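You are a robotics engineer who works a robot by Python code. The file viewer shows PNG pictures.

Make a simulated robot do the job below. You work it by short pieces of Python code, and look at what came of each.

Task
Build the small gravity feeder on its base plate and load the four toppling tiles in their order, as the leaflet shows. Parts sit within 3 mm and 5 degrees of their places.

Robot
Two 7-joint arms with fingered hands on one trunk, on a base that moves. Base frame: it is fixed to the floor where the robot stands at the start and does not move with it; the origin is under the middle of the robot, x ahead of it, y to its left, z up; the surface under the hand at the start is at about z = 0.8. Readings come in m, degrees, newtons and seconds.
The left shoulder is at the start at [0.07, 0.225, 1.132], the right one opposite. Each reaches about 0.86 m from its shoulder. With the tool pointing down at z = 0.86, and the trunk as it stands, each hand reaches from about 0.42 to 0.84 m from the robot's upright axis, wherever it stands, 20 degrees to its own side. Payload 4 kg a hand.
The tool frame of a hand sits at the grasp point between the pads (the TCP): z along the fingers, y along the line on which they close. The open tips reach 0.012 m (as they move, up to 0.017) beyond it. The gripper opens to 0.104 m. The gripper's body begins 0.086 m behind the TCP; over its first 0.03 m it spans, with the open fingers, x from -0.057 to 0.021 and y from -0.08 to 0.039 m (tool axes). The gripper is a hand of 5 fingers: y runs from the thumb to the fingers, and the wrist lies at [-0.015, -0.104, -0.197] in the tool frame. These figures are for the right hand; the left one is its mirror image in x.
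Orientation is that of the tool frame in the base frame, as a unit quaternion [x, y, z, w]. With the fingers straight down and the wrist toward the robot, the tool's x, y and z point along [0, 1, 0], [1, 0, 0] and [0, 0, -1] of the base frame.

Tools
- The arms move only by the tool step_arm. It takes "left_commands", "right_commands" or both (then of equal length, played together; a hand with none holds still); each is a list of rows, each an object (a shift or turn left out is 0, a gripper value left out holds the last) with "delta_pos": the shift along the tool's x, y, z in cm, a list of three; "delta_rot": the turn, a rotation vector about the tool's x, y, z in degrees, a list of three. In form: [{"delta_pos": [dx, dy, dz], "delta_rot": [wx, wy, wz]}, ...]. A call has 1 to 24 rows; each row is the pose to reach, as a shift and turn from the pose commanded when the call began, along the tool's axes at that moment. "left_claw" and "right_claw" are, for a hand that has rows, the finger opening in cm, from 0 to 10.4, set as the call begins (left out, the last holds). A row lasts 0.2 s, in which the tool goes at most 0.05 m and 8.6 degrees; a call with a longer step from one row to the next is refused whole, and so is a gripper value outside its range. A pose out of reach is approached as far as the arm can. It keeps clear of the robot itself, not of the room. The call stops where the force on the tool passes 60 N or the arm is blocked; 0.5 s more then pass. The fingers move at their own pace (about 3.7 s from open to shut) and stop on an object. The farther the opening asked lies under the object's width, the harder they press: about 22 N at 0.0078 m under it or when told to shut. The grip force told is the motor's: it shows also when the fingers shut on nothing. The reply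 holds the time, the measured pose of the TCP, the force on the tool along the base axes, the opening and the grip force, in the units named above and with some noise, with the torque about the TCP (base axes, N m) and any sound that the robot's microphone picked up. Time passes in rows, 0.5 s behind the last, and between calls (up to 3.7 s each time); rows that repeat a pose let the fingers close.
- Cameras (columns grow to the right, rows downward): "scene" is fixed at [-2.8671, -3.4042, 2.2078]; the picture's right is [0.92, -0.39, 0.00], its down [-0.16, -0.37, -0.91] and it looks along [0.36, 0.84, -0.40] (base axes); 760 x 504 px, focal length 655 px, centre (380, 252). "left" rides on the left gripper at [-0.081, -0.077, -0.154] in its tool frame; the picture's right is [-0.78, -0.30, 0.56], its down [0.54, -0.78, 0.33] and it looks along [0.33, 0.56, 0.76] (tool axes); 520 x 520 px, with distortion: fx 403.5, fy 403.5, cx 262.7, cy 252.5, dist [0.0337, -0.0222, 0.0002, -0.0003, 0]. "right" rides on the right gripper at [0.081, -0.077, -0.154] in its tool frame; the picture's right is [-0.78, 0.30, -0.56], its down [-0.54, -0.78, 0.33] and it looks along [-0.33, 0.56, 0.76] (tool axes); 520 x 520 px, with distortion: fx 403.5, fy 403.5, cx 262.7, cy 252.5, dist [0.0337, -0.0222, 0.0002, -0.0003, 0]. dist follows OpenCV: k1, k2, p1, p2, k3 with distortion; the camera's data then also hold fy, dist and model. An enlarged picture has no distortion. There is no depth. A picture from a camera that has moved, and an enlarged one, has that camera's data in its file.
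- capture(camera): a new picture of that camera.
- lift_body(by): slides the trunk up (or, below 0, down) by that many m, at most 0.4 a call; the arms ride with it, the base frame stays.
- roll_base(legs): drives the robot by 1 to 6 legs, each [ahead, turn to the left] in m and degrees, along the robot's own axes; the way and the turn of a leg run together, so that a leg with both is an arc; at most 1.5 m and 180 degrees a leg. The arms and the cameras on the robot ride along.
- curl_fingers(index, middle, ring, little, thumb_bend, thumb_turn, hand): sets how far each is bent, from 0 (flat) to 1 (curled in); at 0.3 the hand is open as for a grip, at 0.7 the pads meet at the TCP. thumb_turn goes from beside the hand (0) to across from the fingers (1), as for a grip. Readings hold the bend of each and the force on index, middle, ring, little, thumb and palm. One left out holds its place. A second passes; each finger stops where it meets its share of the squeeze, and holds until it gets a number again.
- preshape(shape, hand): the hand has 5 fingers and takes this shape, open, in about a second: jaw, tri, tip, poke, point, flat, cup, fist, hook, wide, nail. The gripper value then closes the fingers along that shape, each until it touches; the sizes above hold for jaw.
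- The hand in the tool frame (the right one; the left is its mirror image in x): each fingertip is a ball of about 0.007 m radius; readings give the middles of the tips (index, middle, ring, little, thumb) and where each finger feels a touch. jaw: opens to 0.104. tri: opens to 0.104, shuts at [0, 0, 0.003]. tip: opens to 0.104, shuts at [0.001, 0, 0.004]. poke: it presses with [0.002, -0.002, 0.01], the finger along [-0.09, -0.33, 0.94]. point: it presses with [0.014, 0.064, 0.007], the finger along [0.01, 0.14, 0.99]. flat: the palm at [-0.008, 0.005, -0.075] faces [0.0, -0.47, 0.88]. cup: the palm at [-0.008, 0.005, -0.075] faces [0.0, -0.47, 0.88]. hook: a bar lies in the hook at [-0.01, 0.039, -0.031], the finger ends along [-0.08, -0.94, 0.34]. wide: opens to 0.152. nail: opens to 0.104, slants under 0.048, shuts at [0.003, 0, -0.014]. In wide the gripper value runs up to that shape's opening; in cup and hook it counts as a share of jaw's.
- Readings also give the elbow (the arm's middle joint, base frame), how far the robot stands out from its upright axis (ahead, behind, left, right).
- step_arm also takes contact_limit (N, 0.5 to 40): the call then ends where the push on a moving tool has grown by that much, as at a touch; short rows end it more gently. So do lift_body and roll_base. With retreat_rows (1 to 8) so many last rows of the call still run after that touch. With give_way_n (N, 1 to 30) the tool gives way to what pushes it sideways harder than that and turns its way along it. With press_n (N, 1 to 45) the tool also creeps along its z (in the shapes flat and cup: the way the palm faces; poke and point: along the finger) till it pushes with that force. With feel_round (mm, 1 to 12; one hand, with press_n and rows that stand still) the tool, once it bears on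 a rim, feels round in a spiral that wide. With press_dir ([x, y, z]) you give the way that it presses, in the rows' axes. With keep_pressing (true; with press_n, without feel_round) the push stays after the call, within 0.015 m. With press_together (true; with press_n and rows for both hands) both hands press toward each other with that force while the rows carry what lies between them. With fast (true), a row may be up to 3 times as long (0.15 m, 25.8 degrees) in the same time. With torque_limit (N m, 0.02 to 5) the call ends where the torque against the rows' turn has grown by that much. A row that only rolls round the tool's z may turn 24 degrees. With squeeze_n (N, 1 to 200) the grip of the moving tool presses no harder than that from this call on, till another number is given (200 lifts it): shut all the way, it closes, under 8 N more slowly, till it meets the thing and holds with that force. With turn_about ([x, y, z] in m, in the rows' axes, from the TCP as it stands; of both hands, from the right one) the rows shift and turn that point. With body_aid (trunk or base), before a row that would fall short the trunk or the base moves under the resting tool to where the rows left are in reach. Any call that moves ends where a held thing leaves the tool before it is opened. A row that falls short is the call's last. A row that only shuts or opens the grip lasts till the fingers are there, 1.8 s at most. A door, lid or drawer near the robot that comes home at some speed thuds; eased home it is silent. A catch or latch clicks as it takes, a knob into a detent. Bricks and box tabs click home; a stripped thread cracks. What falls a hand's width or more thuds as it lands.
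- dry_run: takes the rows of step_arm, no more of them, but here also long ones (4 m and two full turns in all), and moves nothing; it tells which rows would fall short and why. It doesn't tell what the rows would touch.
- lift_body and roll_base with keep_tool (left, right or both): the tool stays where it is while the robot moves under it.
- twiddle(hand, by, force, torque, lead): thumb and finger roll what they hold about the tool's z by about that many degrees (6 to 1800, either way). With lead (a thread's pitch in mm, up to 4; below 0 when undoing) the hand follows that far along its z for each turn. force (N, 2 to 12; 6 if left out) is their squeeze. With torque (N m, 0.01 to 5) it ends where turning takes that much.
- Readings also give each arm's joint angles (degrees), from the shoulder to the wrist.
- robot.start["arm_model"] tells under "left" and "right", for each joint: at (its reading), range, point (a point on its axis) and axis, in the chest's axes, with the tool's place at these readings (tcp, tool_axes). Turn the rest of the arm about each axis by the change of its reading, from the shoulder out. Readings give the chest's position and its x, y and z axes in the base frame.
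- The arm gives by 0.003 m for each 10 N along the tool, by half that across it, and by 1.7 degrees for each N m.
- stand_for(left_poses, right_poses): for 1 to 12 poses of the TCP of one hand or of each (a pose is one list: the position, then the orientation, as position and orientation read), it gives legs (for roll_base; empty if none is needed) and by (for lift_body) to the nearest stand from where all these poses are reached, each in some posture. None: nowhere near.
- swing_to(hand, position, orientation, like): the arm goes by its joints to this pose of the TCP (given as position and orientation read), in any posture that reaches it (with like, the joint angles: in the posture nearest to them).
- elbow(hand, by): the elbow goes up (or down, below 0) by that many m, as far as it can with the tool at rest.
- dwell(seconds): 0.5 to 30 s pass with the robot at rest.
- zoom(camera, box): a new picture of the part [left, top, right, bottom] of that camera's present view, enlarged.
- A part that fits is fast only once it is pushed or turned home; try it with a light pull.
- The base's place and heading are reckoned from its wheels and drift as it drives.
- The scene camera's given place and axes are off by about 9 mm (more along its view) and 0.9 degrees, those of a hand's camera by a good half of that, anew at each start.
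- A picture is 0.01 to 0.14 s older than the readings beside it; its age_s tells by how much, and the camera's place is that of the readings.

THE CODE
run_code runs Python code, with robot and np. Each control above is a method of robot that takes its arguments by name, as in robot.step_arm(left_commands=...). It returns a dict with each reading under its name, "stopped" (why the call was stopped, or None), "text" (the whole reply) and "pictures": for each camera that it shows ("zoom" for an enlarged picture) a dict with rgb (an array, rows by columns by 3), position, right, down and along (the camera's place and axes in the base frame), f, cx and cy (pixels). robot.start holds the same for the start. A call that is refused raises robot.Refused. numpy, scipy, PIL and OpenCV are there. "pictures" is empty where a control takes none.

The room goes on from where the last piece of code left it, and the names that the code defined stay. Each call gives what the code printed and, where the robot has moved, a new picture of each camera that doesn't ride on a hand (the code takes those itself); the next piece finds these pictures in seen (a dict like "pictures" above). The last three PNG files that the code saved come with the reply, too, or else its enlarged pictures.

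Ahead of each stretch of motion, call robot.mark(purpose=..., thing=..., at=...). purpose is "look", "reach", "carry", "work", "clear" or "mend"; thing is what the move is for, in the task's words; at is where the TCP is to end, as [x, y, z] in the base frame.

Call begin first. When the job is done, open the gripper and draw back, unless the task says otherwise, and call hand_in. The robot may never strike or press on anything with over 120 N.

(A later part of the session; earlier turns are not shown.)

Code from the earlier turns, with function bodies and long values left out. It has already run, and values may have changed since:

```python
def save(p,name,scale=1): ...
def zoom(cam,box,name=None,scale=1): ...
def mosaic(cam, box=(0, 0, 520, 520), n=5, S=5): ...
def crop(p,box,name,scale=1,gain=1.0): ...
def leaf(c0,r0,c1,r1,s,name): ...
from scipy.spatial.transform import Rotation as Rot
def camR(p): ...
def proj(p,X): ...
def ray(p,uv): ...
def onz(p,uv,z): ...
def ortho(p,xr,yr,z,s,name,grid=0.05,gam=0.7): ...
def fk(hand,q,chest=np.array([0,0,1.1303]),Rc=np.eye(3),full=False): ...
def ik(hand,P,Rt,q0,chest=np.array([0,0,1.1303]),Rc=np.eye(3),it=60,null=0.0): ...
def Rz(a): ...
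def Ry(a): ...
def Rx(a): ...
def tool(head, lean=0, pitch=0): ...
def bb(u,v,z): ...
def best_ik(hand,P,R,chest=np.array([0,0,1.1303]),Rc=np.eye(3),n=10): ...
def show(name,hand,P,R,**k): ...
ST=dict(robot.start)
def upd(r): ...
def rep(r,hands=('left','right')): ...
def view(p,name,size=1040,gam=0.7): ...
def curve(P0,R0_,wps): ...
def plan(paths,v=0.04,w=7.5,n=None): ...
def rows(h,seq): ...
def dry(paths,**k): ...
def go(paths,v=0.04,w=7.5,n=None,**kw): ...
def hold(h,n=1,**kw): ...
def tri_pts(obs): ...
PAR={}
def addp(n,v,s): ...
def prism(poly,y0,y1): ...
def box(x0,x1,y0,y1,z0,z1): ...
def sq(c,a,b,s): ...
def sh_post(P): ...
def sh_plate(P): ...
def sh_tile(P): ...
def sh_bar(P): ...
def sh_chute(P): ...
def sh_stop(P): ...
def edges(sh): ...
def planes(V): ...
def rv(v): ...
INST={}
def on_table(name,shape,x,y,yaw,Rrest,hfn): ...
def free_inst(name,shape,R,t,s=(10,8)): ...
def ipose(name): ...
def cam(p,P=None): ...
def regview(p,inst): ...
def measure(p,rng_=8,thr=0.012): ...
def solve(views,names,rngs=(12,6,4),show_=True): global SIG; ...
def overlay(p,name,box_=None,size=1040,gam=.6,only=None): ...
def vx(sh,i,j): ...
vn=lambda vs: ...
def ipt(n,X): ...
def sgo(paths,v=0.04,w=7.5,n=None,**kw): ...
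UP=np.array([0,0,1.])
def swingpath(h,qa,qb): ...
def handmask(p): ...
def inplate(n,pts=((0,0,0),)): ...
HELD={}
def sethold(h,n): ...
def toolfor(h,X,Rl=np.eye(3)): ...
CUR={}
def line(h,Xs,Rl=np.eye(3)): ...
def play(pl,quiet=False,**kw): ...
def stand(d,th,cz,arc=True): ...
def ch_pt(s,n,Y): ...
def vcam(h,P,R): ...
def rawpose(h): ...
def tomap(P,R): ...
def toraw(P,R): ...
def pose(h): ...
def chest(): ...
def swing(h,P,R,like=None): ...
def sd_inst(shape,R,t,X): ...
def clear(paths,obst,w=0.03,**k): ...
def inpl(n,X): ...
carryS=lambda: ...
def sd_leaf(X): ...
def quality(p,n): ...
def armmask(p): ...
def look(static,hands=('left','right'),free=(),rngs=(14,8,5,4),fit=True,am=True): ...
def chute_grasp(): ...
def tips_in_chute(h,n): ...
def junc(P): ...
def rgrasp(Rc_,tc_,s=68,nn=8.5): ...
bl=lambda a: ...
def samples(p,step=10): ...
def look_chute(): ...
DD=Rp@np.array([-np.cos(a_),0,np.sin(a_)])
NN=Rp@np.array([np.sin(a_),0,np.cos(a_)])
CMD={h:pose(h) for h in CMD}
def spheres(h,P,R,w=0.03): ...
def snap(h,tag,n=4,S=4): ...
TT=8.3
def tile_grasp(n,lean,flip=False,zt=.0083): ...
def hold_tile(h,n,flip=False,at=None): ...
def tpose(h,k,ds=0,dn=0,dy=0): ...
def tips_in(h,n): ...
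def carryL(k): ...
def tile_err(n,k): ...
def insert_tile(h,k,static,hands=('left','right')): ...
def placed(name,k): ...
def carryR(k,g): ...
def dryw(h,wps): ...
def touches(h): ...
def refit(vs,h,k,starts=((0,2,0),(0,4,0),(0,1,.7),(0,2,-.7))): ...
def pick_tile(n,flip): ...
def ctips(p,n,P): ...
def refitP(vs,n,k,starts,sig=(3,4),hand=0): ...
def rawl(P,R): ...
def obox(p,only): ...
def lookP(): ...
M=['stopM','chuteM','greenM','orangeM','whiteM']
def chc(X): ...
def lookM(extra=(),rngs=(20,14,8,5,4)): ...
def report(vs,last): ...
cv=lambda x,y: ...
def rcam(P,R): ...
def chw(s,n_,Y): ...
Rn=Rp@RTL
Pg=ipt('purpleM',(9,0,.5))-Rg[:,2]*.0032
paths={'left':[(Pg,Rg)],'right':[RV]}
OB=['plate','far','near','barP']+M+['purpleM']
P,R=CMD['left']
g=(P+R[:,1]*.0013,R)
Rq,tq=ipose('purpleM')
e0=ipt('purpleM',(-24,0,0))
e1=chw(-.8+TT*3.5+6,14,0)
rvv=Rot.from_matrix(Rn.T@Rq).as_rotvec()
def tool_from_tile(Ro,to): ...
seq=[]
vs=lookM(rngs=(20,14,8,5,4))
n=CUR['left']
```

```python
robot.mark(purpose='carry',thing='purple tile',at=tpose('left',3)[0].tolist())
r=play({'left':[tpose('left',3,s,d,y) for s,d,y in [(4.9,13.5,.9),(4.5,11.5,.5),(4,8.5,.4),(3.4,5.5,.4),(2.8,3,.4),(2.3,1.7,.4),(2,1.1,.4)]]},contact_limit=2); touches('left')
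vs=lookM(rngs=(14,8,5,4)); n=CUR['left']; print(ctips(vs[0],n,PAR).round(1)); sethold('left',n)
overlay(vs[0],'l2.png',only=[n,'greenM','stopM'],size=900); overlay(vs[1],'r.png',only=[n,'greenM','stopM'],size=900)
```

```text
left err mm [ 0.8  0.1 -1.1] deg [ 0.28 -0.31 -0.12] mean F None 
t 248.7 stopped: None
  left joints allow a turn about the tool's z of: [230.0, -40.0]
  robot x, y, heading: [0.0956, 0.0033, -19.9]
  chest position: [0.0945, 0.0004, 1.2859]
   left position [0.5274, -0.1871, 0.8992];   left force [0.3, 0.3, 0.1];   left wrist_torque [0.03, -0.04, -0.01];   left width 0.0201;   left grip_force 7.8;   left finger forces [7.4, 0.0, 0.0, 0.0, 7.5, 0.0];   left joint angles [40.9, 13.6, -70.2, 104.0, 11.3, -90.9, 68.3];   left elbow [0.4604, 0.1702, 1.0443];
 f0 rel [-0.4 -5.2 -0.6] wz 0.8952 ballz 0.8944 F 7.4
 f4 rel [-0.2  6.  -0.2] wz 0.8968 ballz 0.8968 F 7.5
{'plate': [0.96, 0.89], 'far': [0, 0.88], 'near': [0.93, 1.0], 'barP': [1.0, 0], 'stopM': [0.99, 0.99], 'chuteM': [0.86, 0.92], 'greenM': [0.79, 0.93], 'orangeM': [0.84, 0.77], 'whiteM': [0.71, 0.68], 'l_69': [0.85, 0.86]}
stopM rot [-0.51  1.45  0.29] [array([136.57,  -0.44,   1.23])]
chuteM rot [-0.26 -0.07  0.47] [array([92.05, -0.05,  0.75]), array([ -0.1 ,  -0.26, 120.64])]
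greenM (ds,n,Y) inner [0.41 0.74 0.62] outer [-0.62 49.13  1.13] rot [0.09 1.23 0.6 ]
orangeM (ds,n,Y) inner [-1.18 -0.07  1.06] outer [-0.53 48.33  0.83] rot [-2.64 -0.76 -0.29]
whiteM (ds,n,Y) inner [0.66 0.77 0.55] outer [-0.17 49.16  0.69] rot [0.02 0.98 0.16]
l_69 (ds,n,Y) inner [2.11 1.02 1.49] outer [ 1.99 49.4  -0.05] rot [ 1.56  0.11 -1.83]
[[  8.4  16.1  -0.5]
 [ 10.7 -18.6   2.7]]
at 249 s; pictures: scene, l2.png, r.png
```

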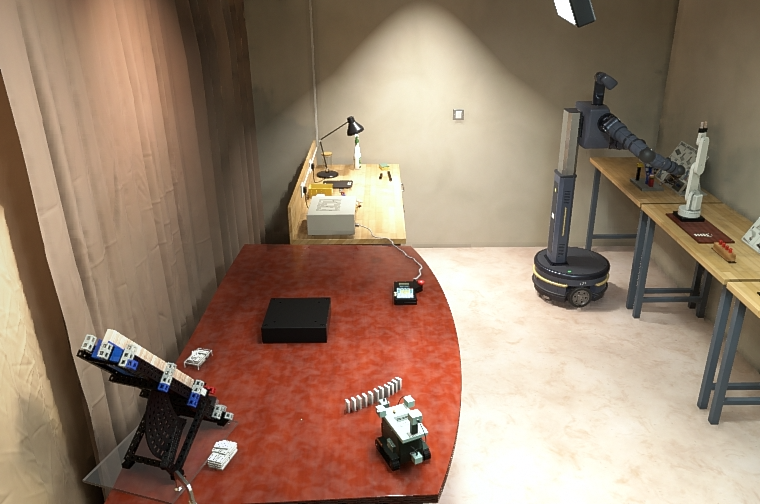

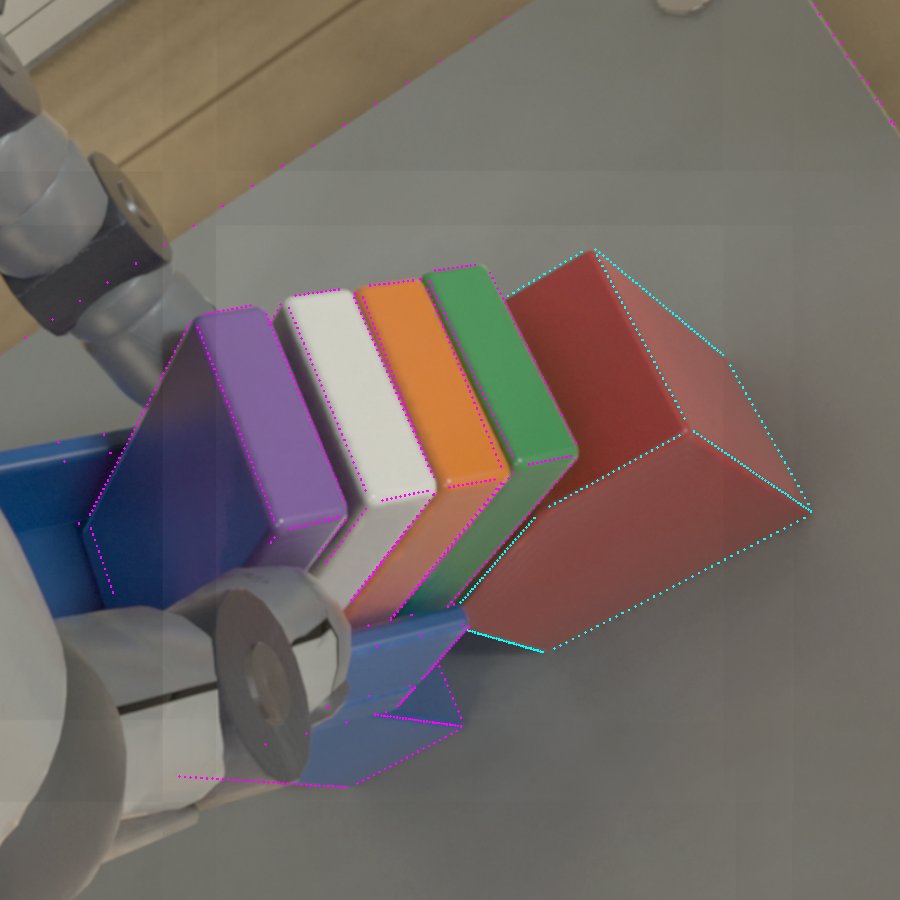

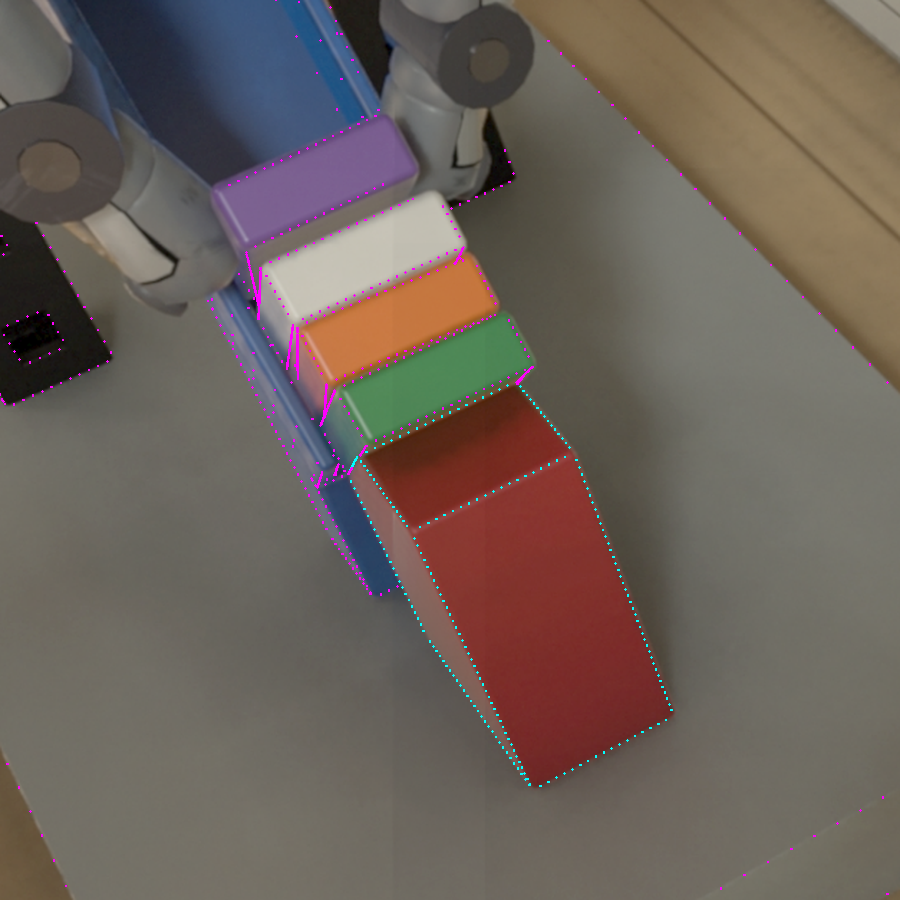

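```python
P,R=CMD['left']
out=[(P+UP*.02+NN*.02,R),(bb(.515,-.005,.975),R)]
robot.mark(purpose='clear',thing='purple tile',at=out[-1][0].tolist())
r=play({'left':[(P-DD*.0004,R)]*4},left_claw=4.2,quiet=True); touches('left'); HELD.clear()
placed('purpleM',3)
print(ST['left_width'])
vs1=lookM(['purpleM'],rngs=(14,8,5,4))
overlay(vs1[1],'r0.png',only=['purpleM','greenM','stopM'],size=900)
if ST['left_width']>.036:
    clear({'left':out},OB,w=.04)
    r=sgo({'left':out},v=.03)
    vs=lookM(['purpleM'],rngs=(14,8,5,4))
    overlay(vs[0],'l2.png'); overlay(vs[1],'r.png')
```

```text
f0 free ballz 0.8931
 f4 free ballz 0.8969
0.041
{'plate': [0.99, 0.88], 'far': [0, 0.87], 'near': [0.92, 0.97], 'barP': [0.95, 0], 'stopM': [0.99, 0.99], 'chuteM': [0.84, 0.81], 'greenM': [0.78, 0.91], 'orangeM': [0.87, 0.69], 'whiteM': [0.96, 0.74], 'purpleM': [0.95, 0.87]}
stopM rot [-0.49  1.24  0.35] [array([136.53,  -0.45,   1.14])]
chuteM rot [-0.67 -0.13 -0.3 ] [array([92.06, -0.29,  0.58]), array([ -0.2 ,   1.6 , 120.37])]
greenM (ds,n,Y) inner [0.32 0.59 0.54] outer [-0.53 48.98  0.86] rot [-0.08  1.01  0.38]
orangeM (ds,n,Y) inner [-1.28 -0.38  1.13] outer [-0.6  48.01  0.6 ] rot [-3.07 -0.79 -0.65]
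whiteM (ds,n,Y) inner [0.56 0.49 0.42] outer [ 0.08 48.89  0.47] rot [0.81 0.56 0.05]
purpleM (ds,n,Y) inner [ 1.35 -0.22 -0.41] outer [-0.23 48.15 -0.05] rot [-0.71  1.87  0.43]
left 5 rows {'barP': (55.6, 0, 13), 'stopM': (43.6, 0, 0), 'chuteM': (16.3, 0, 13), 'greenM': (24.4, 0, 0), 'orangeM': (18.2, 0, 0), 'whiteM': (11.7, 0, 0), 'purpleM': (6.9, 0, 2)} q [  44.    5.  -70.  112.   13. -107.   71.]
left err mm [-1.1  0.4 -3. ] deg [ 0.18 -0.37 -0.12] mean F None 
t 252.3 stopped: None
  left joints allow a turn about the tool's z of: [250.0, -10.0]
  robot x, y, heading: [0.0956, 0.0033, -19.9]
  chest position: [0.0945, 0.0004, 1.2856]
   left position [0.47, -0.2093, 0.972];   left force [-0.2, 0.0, 0.1];   left wrist_torque [0.0, -0.01, 0.03];   left width 0.0411;   left grip_force 0.0;   left finger forces [0.1, 0.0, 0.0, 0.0, 0.1, 0.0];   left joint angles [44.4, 5.4, -69.9, 111.8, 12.4, -107.4, 71.1];   left elbow [0.4622, 0.1214, 1.0533];
{'plate': [0.96, 0.9], 'far': [0, 0.96], 'near': [0.99, 0.98], 'barP': [1.0, 0.98], 'stopM': [0.99, 0.99], 'chuteM': [0.93, 0.83], 'greenM': [0.9, 0.94], 'orangeM': [0.99, 0.76], 'whiteM': [0.99, 0.76], 'purpleM': [0.86, 0.86]}
stopM rot [-0.48  0.74  0.35] [array([136.74,  -0.41,   1.08])]
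chuteM rot [-0.51 -0.18 -0.22] [array([91.83, -0.21,  0.23]), array([ -0.54,   1.2 , 119.93])]
greenM (ds,n,Y) inner [0.25 0.87 0.41] outer [-0.59 49.26  0.9 ] rot [0.38 0.99 0.57]
orangeM (ds,n,Y) inner [-0.76 -0.17  0.53] outer [-0.7  48.23  0.92] rot [-1.72 -0.07  0.45]
whiteM (ds,n,Y) inner [0.45 0.85 0.43] outer [-0.13 49.25  0.48] rot [0.49 0.69 0.06]
purpleM (ds,n,Y) inner [ 0.33 -0.65  0.44] outer [-0.3  47.75  0.3 ] rot [ 0.28  0.75 -0.16]
at 252 s; pictures: scene, r0.png, l2.png, r.png
```

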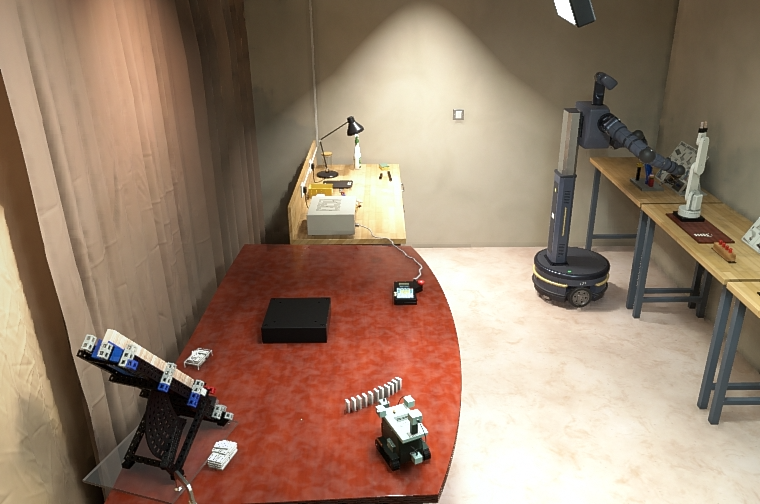

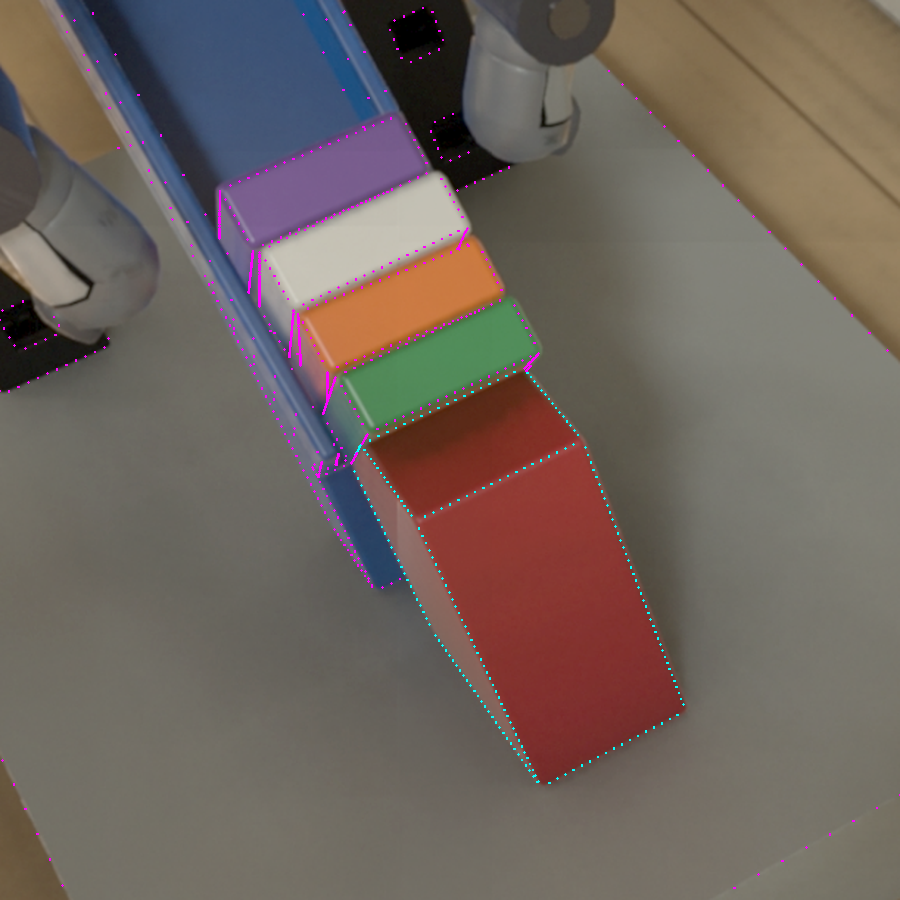

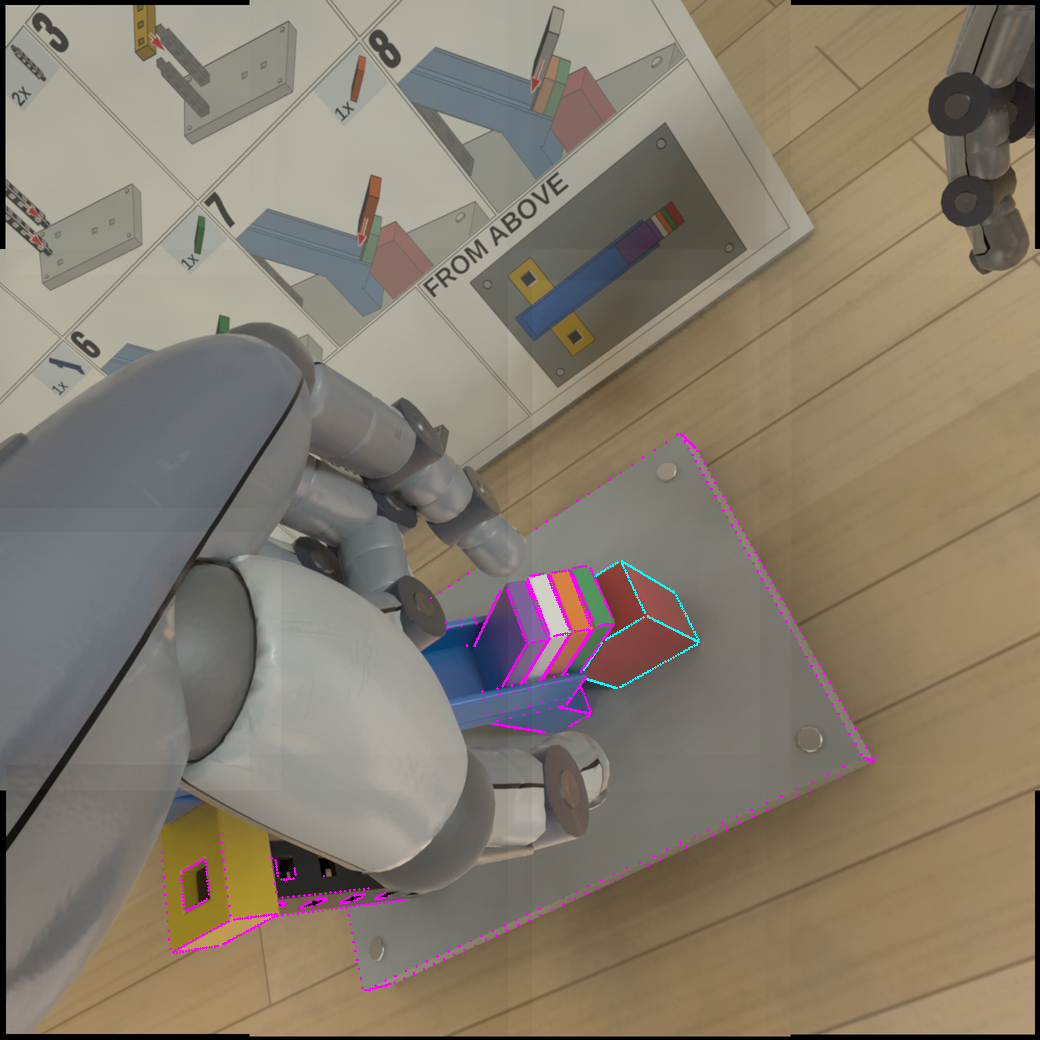

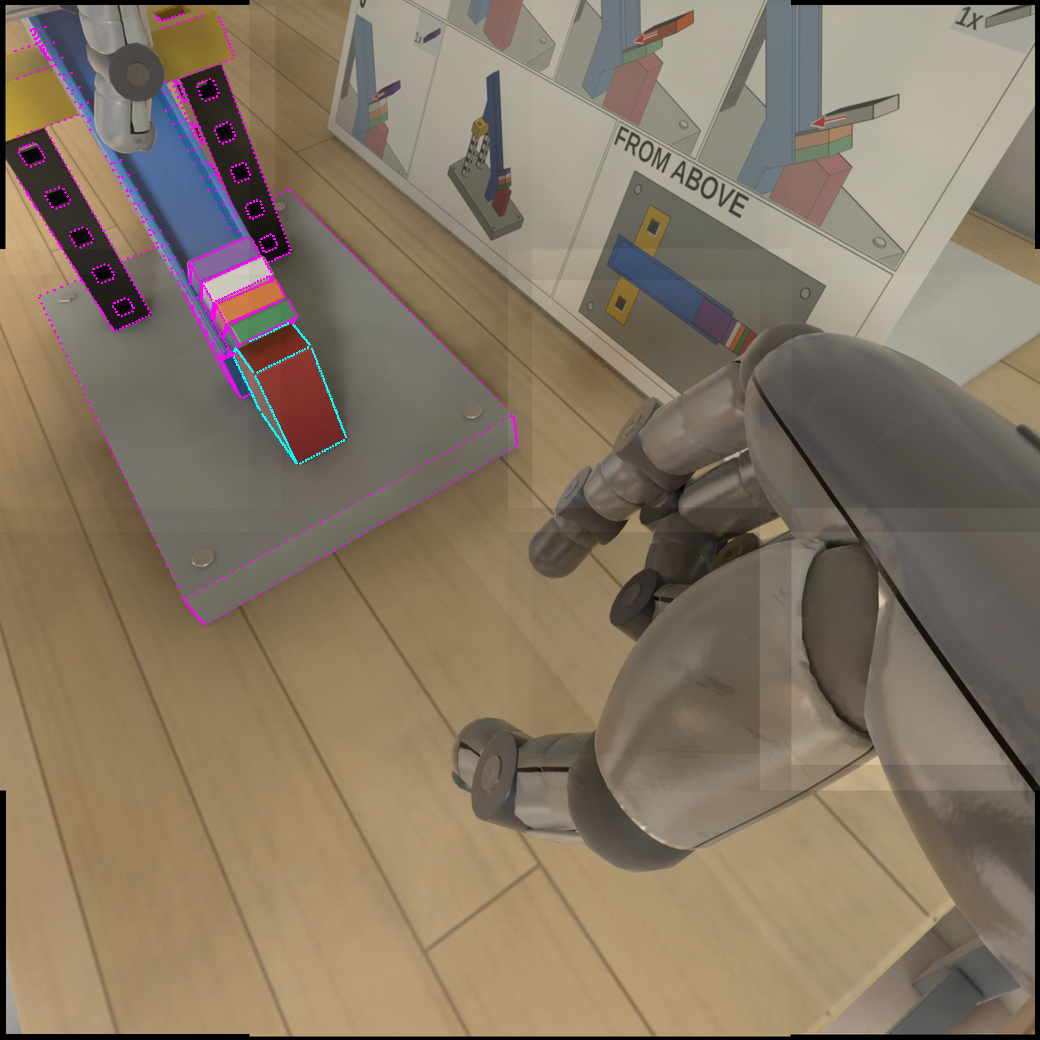

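```python
ALL=['far','near','barP']+M+['purpleM']
for m in ('far','near','barP'): free_inst(m,INST[m][0],*ipose(m),(3,3))
for m in M+['purpleM']: free_inst(m,INST[m][0],*ipose(m),(3,4))
V4=vs1+vs
solve(V4,vn(V4)+ALL,rngs=(10,6,4),show_=False)
for m in ('far','near','barP','stopM'): inplate(m)
inplate('chuteM',[(92,0,0),(0,0,120)])
for k,m in enumerate(M[2:]+['purpleM']): tile_err(m,k)
for h in CMD:
    CMD[h]=pose(h); X,r_=spheres(h,*CMD[h],.042); print(h,{m:round((sd_inst(INST[m][0],*ipose(m),X)-r_).min()*1e3) for m in ['plate']+ALL})
view(zoom('left',[225,260,365,400]),'l.png',900,.75); view(zoom('right',[0,0,260,260]),'r.png',900,.75)
fin={'left':[(bb(.40,.03,1.0),tool(-40,12))]}
clear(fin,['plate']+ALL,w=.042); dry(fin);
```

```text
far rot [-0.55 -1.39  0.27] [array([-2.2 , 40.38, -1.19])]
near rot [-0.13 -0.13 -0.73] [array([ -0.44, -39.79,   0.29])]
barP rot [ 0.05 -1.09 -0.14] [array([ -0.38,   0.05, 100.54])]
stopM rot [-0.44  1.22  0.38] [array([136.55,  -0.45,   1.18])]
chuteM rot [-0.42 -0.45 -0.5 ] [array([91.81, -0.09,  0.07]), array([ -1.11,   1.59, 119.34])]
greenM (ds,n,Y) inner [0.37 0.64 0.46] outer [-0.52 49.03  0.84] rot [0.26 1.05 0.45]
orangeM (ds,n,Y) inner [-0.52 -0.21  0.55] outer [-0.68 48.19  0.82] rot [-1.86  0.18  0.33]
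whiteM (ds,n,Y) inner [0.57 0.55 0.39] outer [ 0.01 48.95  0.41] rot [0.74 0.66 0.01]
purpleM (ds,n,Y) inner [ 1.24  0.28 -0.13] outer [-0.35 48.65 -0.12] rot [-0.51  1.87  0.02]
left {'plate': 139, 'far': 146, 'near': 129, 'barP': 119, 'stopM': 104, 'chuteM': 87, 'greenM': 74, 'orangeM': 70, 'whiteM': 65, 'purpleM': 62}
right {'plate': 130, 'far': 291, 'near': 292, 'barP': 283, 'stopM': 142, 'chuteM': 177, 'greenM': 150, 'orangeM': 155, 'whiteM': 160, 'purpleM': 165}
left 6 rows {} q [  70.    6.  -98.  133.   33. -115.   93.]
6 rows: every row is in reach
left fingertips at the last pose, as now bent (base frame): [[0.402, -0.15, 0.997], [0.377, -0.131, 1.049], [0.383, -0.118, 1.061], [0.389, -0.111, 1.07], [0.359, -0.114, 0.999]]
at 252 s; pictures: scene, l.png, r.png
```

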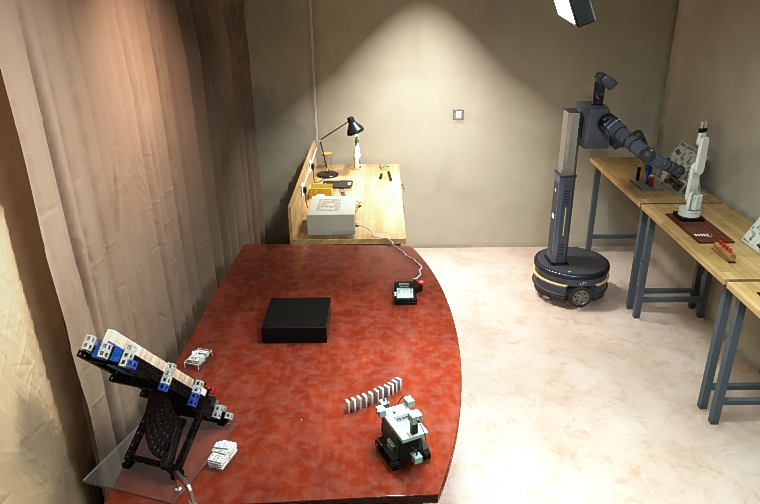

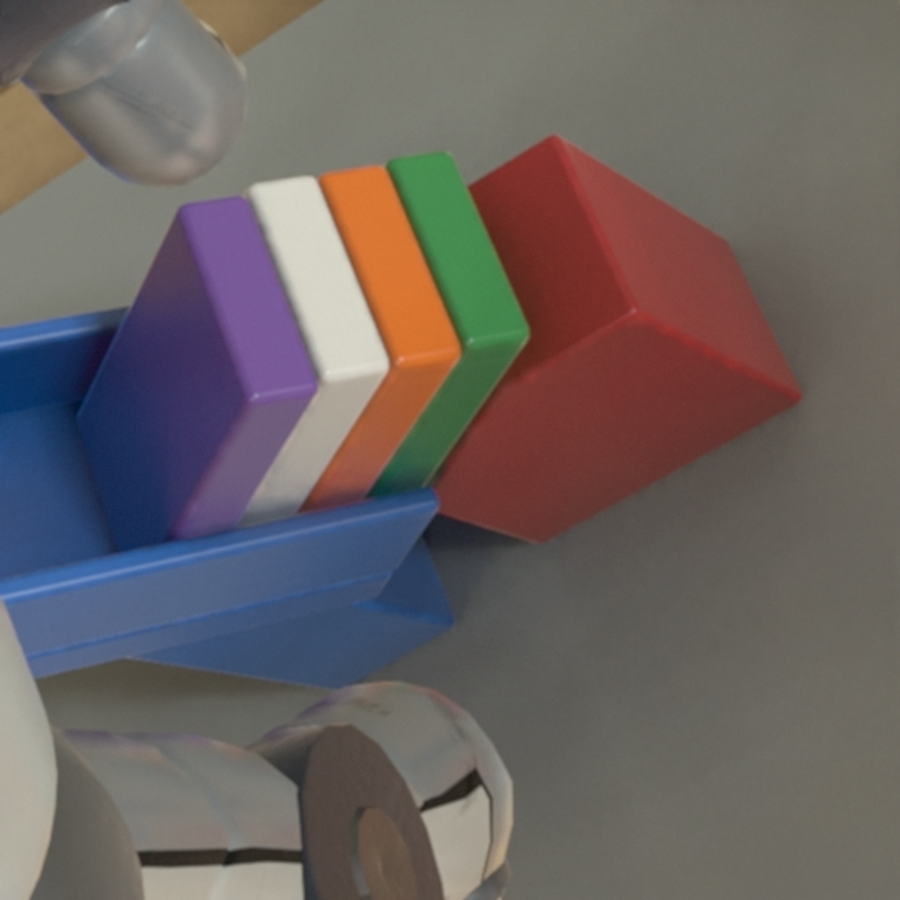

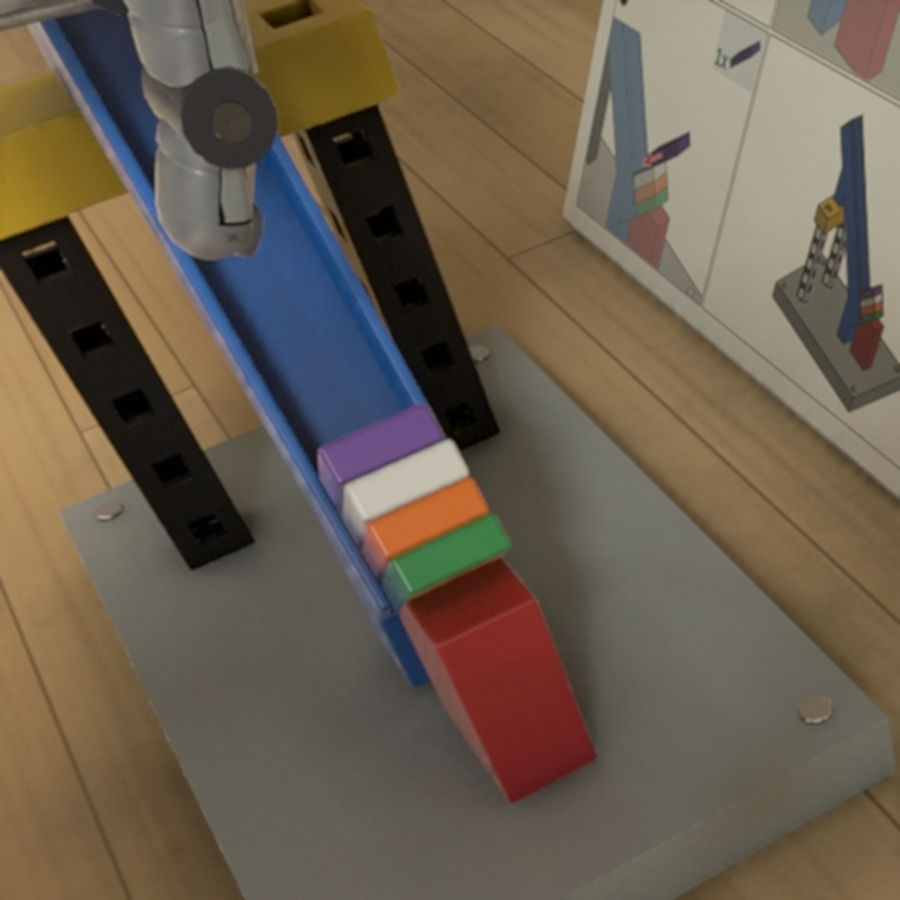

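```python
fin={'left':[(bb(.43,.01,.995),tool(-32,12))]}
robot.mark(purpose='clear',thing='gravity feeder',at=fin['left'][0][0].tolist())
r=sgo(fin,quiet=True); print(r['stopped'],ST['left_width'],ST['right_width'])
for m in ('far','near','barP'): free_inst(m,INST[m][0],*ipose(m),(3,3))
vf=look(['plate'],free=ALL,fit=False)
solve(vf,vn(vf),rngs=(14,8),show_=False); V6=vs+vf
solve(V6,vn(V6)+ALL,rngs=(8,6,4),show_=False)
print({m:[round(quality(q,m),2) for q in vf] for m in ALL})
for m in ('far','near'): inplate(m,[(0,0,50)])
for m in ('barP','stopM'): inplate(m)
inplate('chuteM',[(92,0,0),(0,0,120)])
for k,m in enumerate(M[2:]+['purpleM']): tile_err(m,k)
for h in CMD:
    X,r_=spheres(h,*pose(h),.042); print(h,min(round((sd_inst(INST[m][0],*ipose(m),X)-r_).min()*1e3) for m in ['plate']+ALL))
view(zoom('left',[0,0,520,520]),'l.png',900,.75); view(zoom('right',[0,0,300,300]),'r.png',900,.75)
view(zoom('scene',[580,100,740,260]),'s.png',800,.9)
```

```text
None 0.0411 0.0417
{'far': [0.85, 0.92], 'near': [0.99, 1.0], 'barP': [0, 0.98], 'stopM': [1.0, 0.99], 'chuteM': [0.82, 0.88], 'greenM': [0.98, 0.97], 'orangeM': [0.88, 0.97], 'whiteM': [0.98, 0.86], 'purpleM': [0.93, 0.86]}
far rot [-0.34 -0.59 -0.68] [array([-1.04, 40.49, 50.11])]
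near rot [-0.14 -0.1  -0.9 ] [array([ -0.35, -39.71,  50.47])]
barP rot [-0.04 -0.95 -0.24] [array([  0.31,  -0.1 , 100.82])]
stopM rot [-0.37  0.95  0.37] [array([136.72,  -0.44,   1.21])]
chuteM rot [-0.11 -0.41 -0.64] [array([92.19,  0.11,  0.37]), array([ -0.65,   1.37, 119.71])]
greenM (ds,n,Y) inner [0.29 0.59 0.33] outer [-0.51 48.98  0.79] rot [0.58 0.95 0.54]
orangeM (ds,n,Y) inner [ 0.01 -0.04  0.29] outer [-0.37 48.36  0.82] rot [1.03 0.44 0.63]
whiteM (ds,n,Y) inner [0.63 0.85 0.34] outer [-0.17 49.24  0.35] rot [0.85 0.96 0.  ]
purpleM (ds,n,Y) inner [0.76 0.04 0.01] outer [-0.32 48.43 -0.02] rot [-0.    1.28 -0.03]
left 116
right 131
at 254 s; pictures: scene, l.png, r.png, s.png
```

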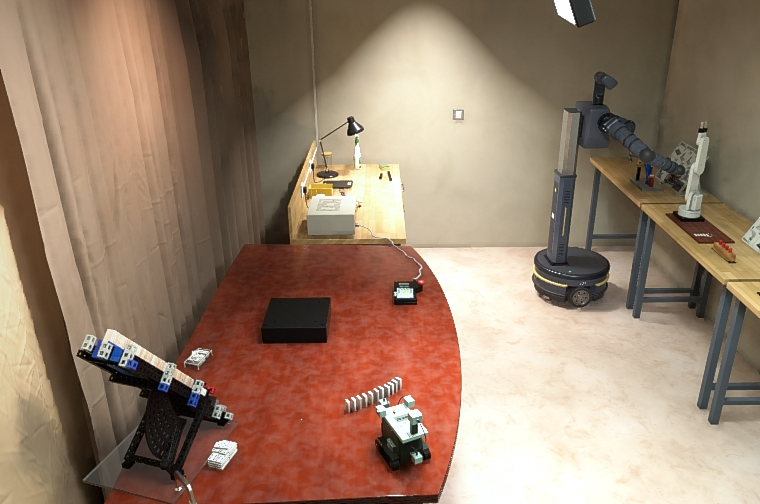

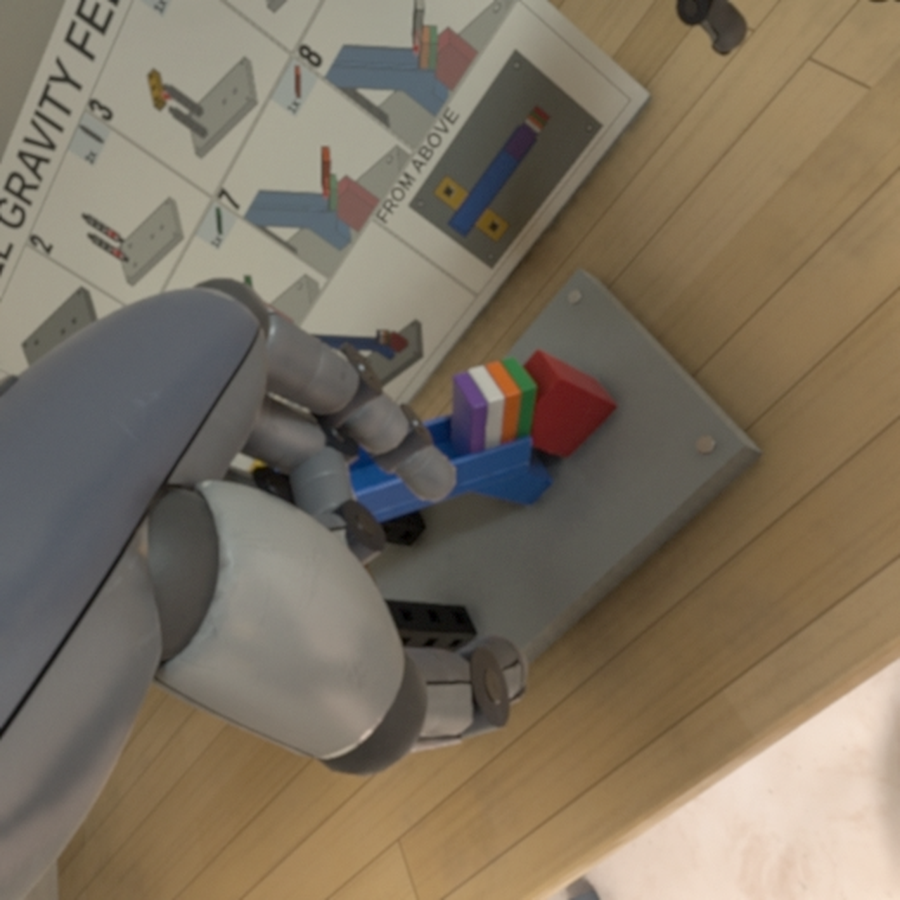

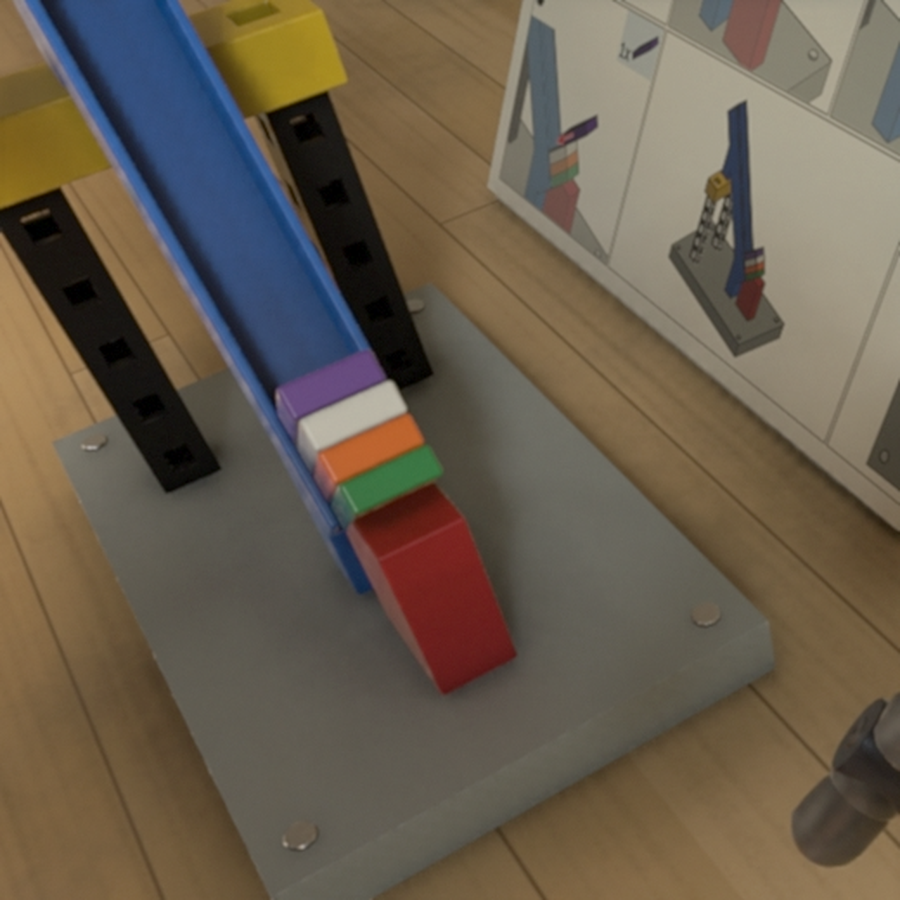

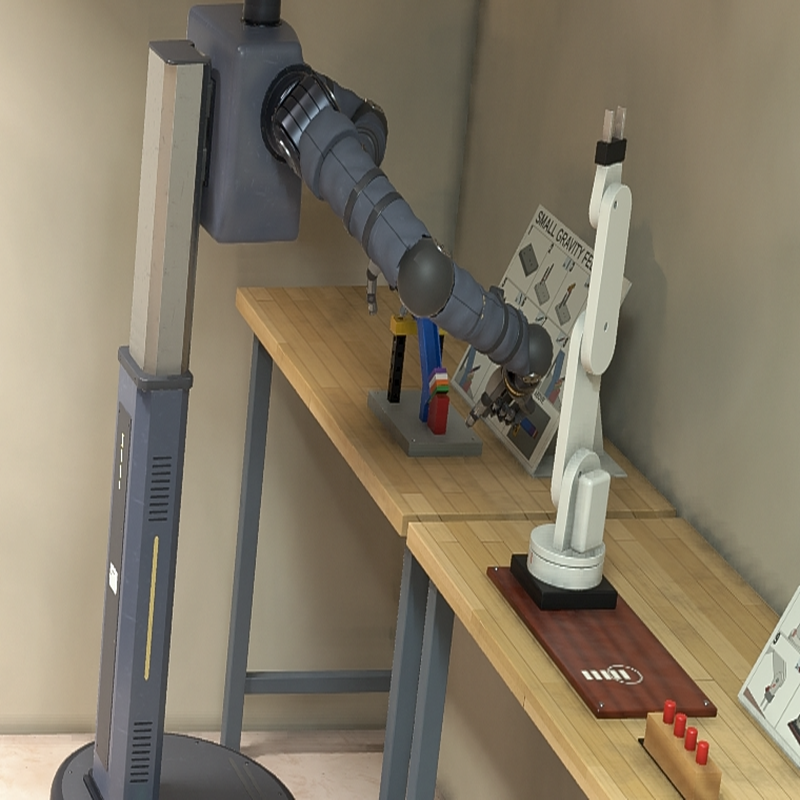

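Request:
hand_in()

```text
Handed in.
```

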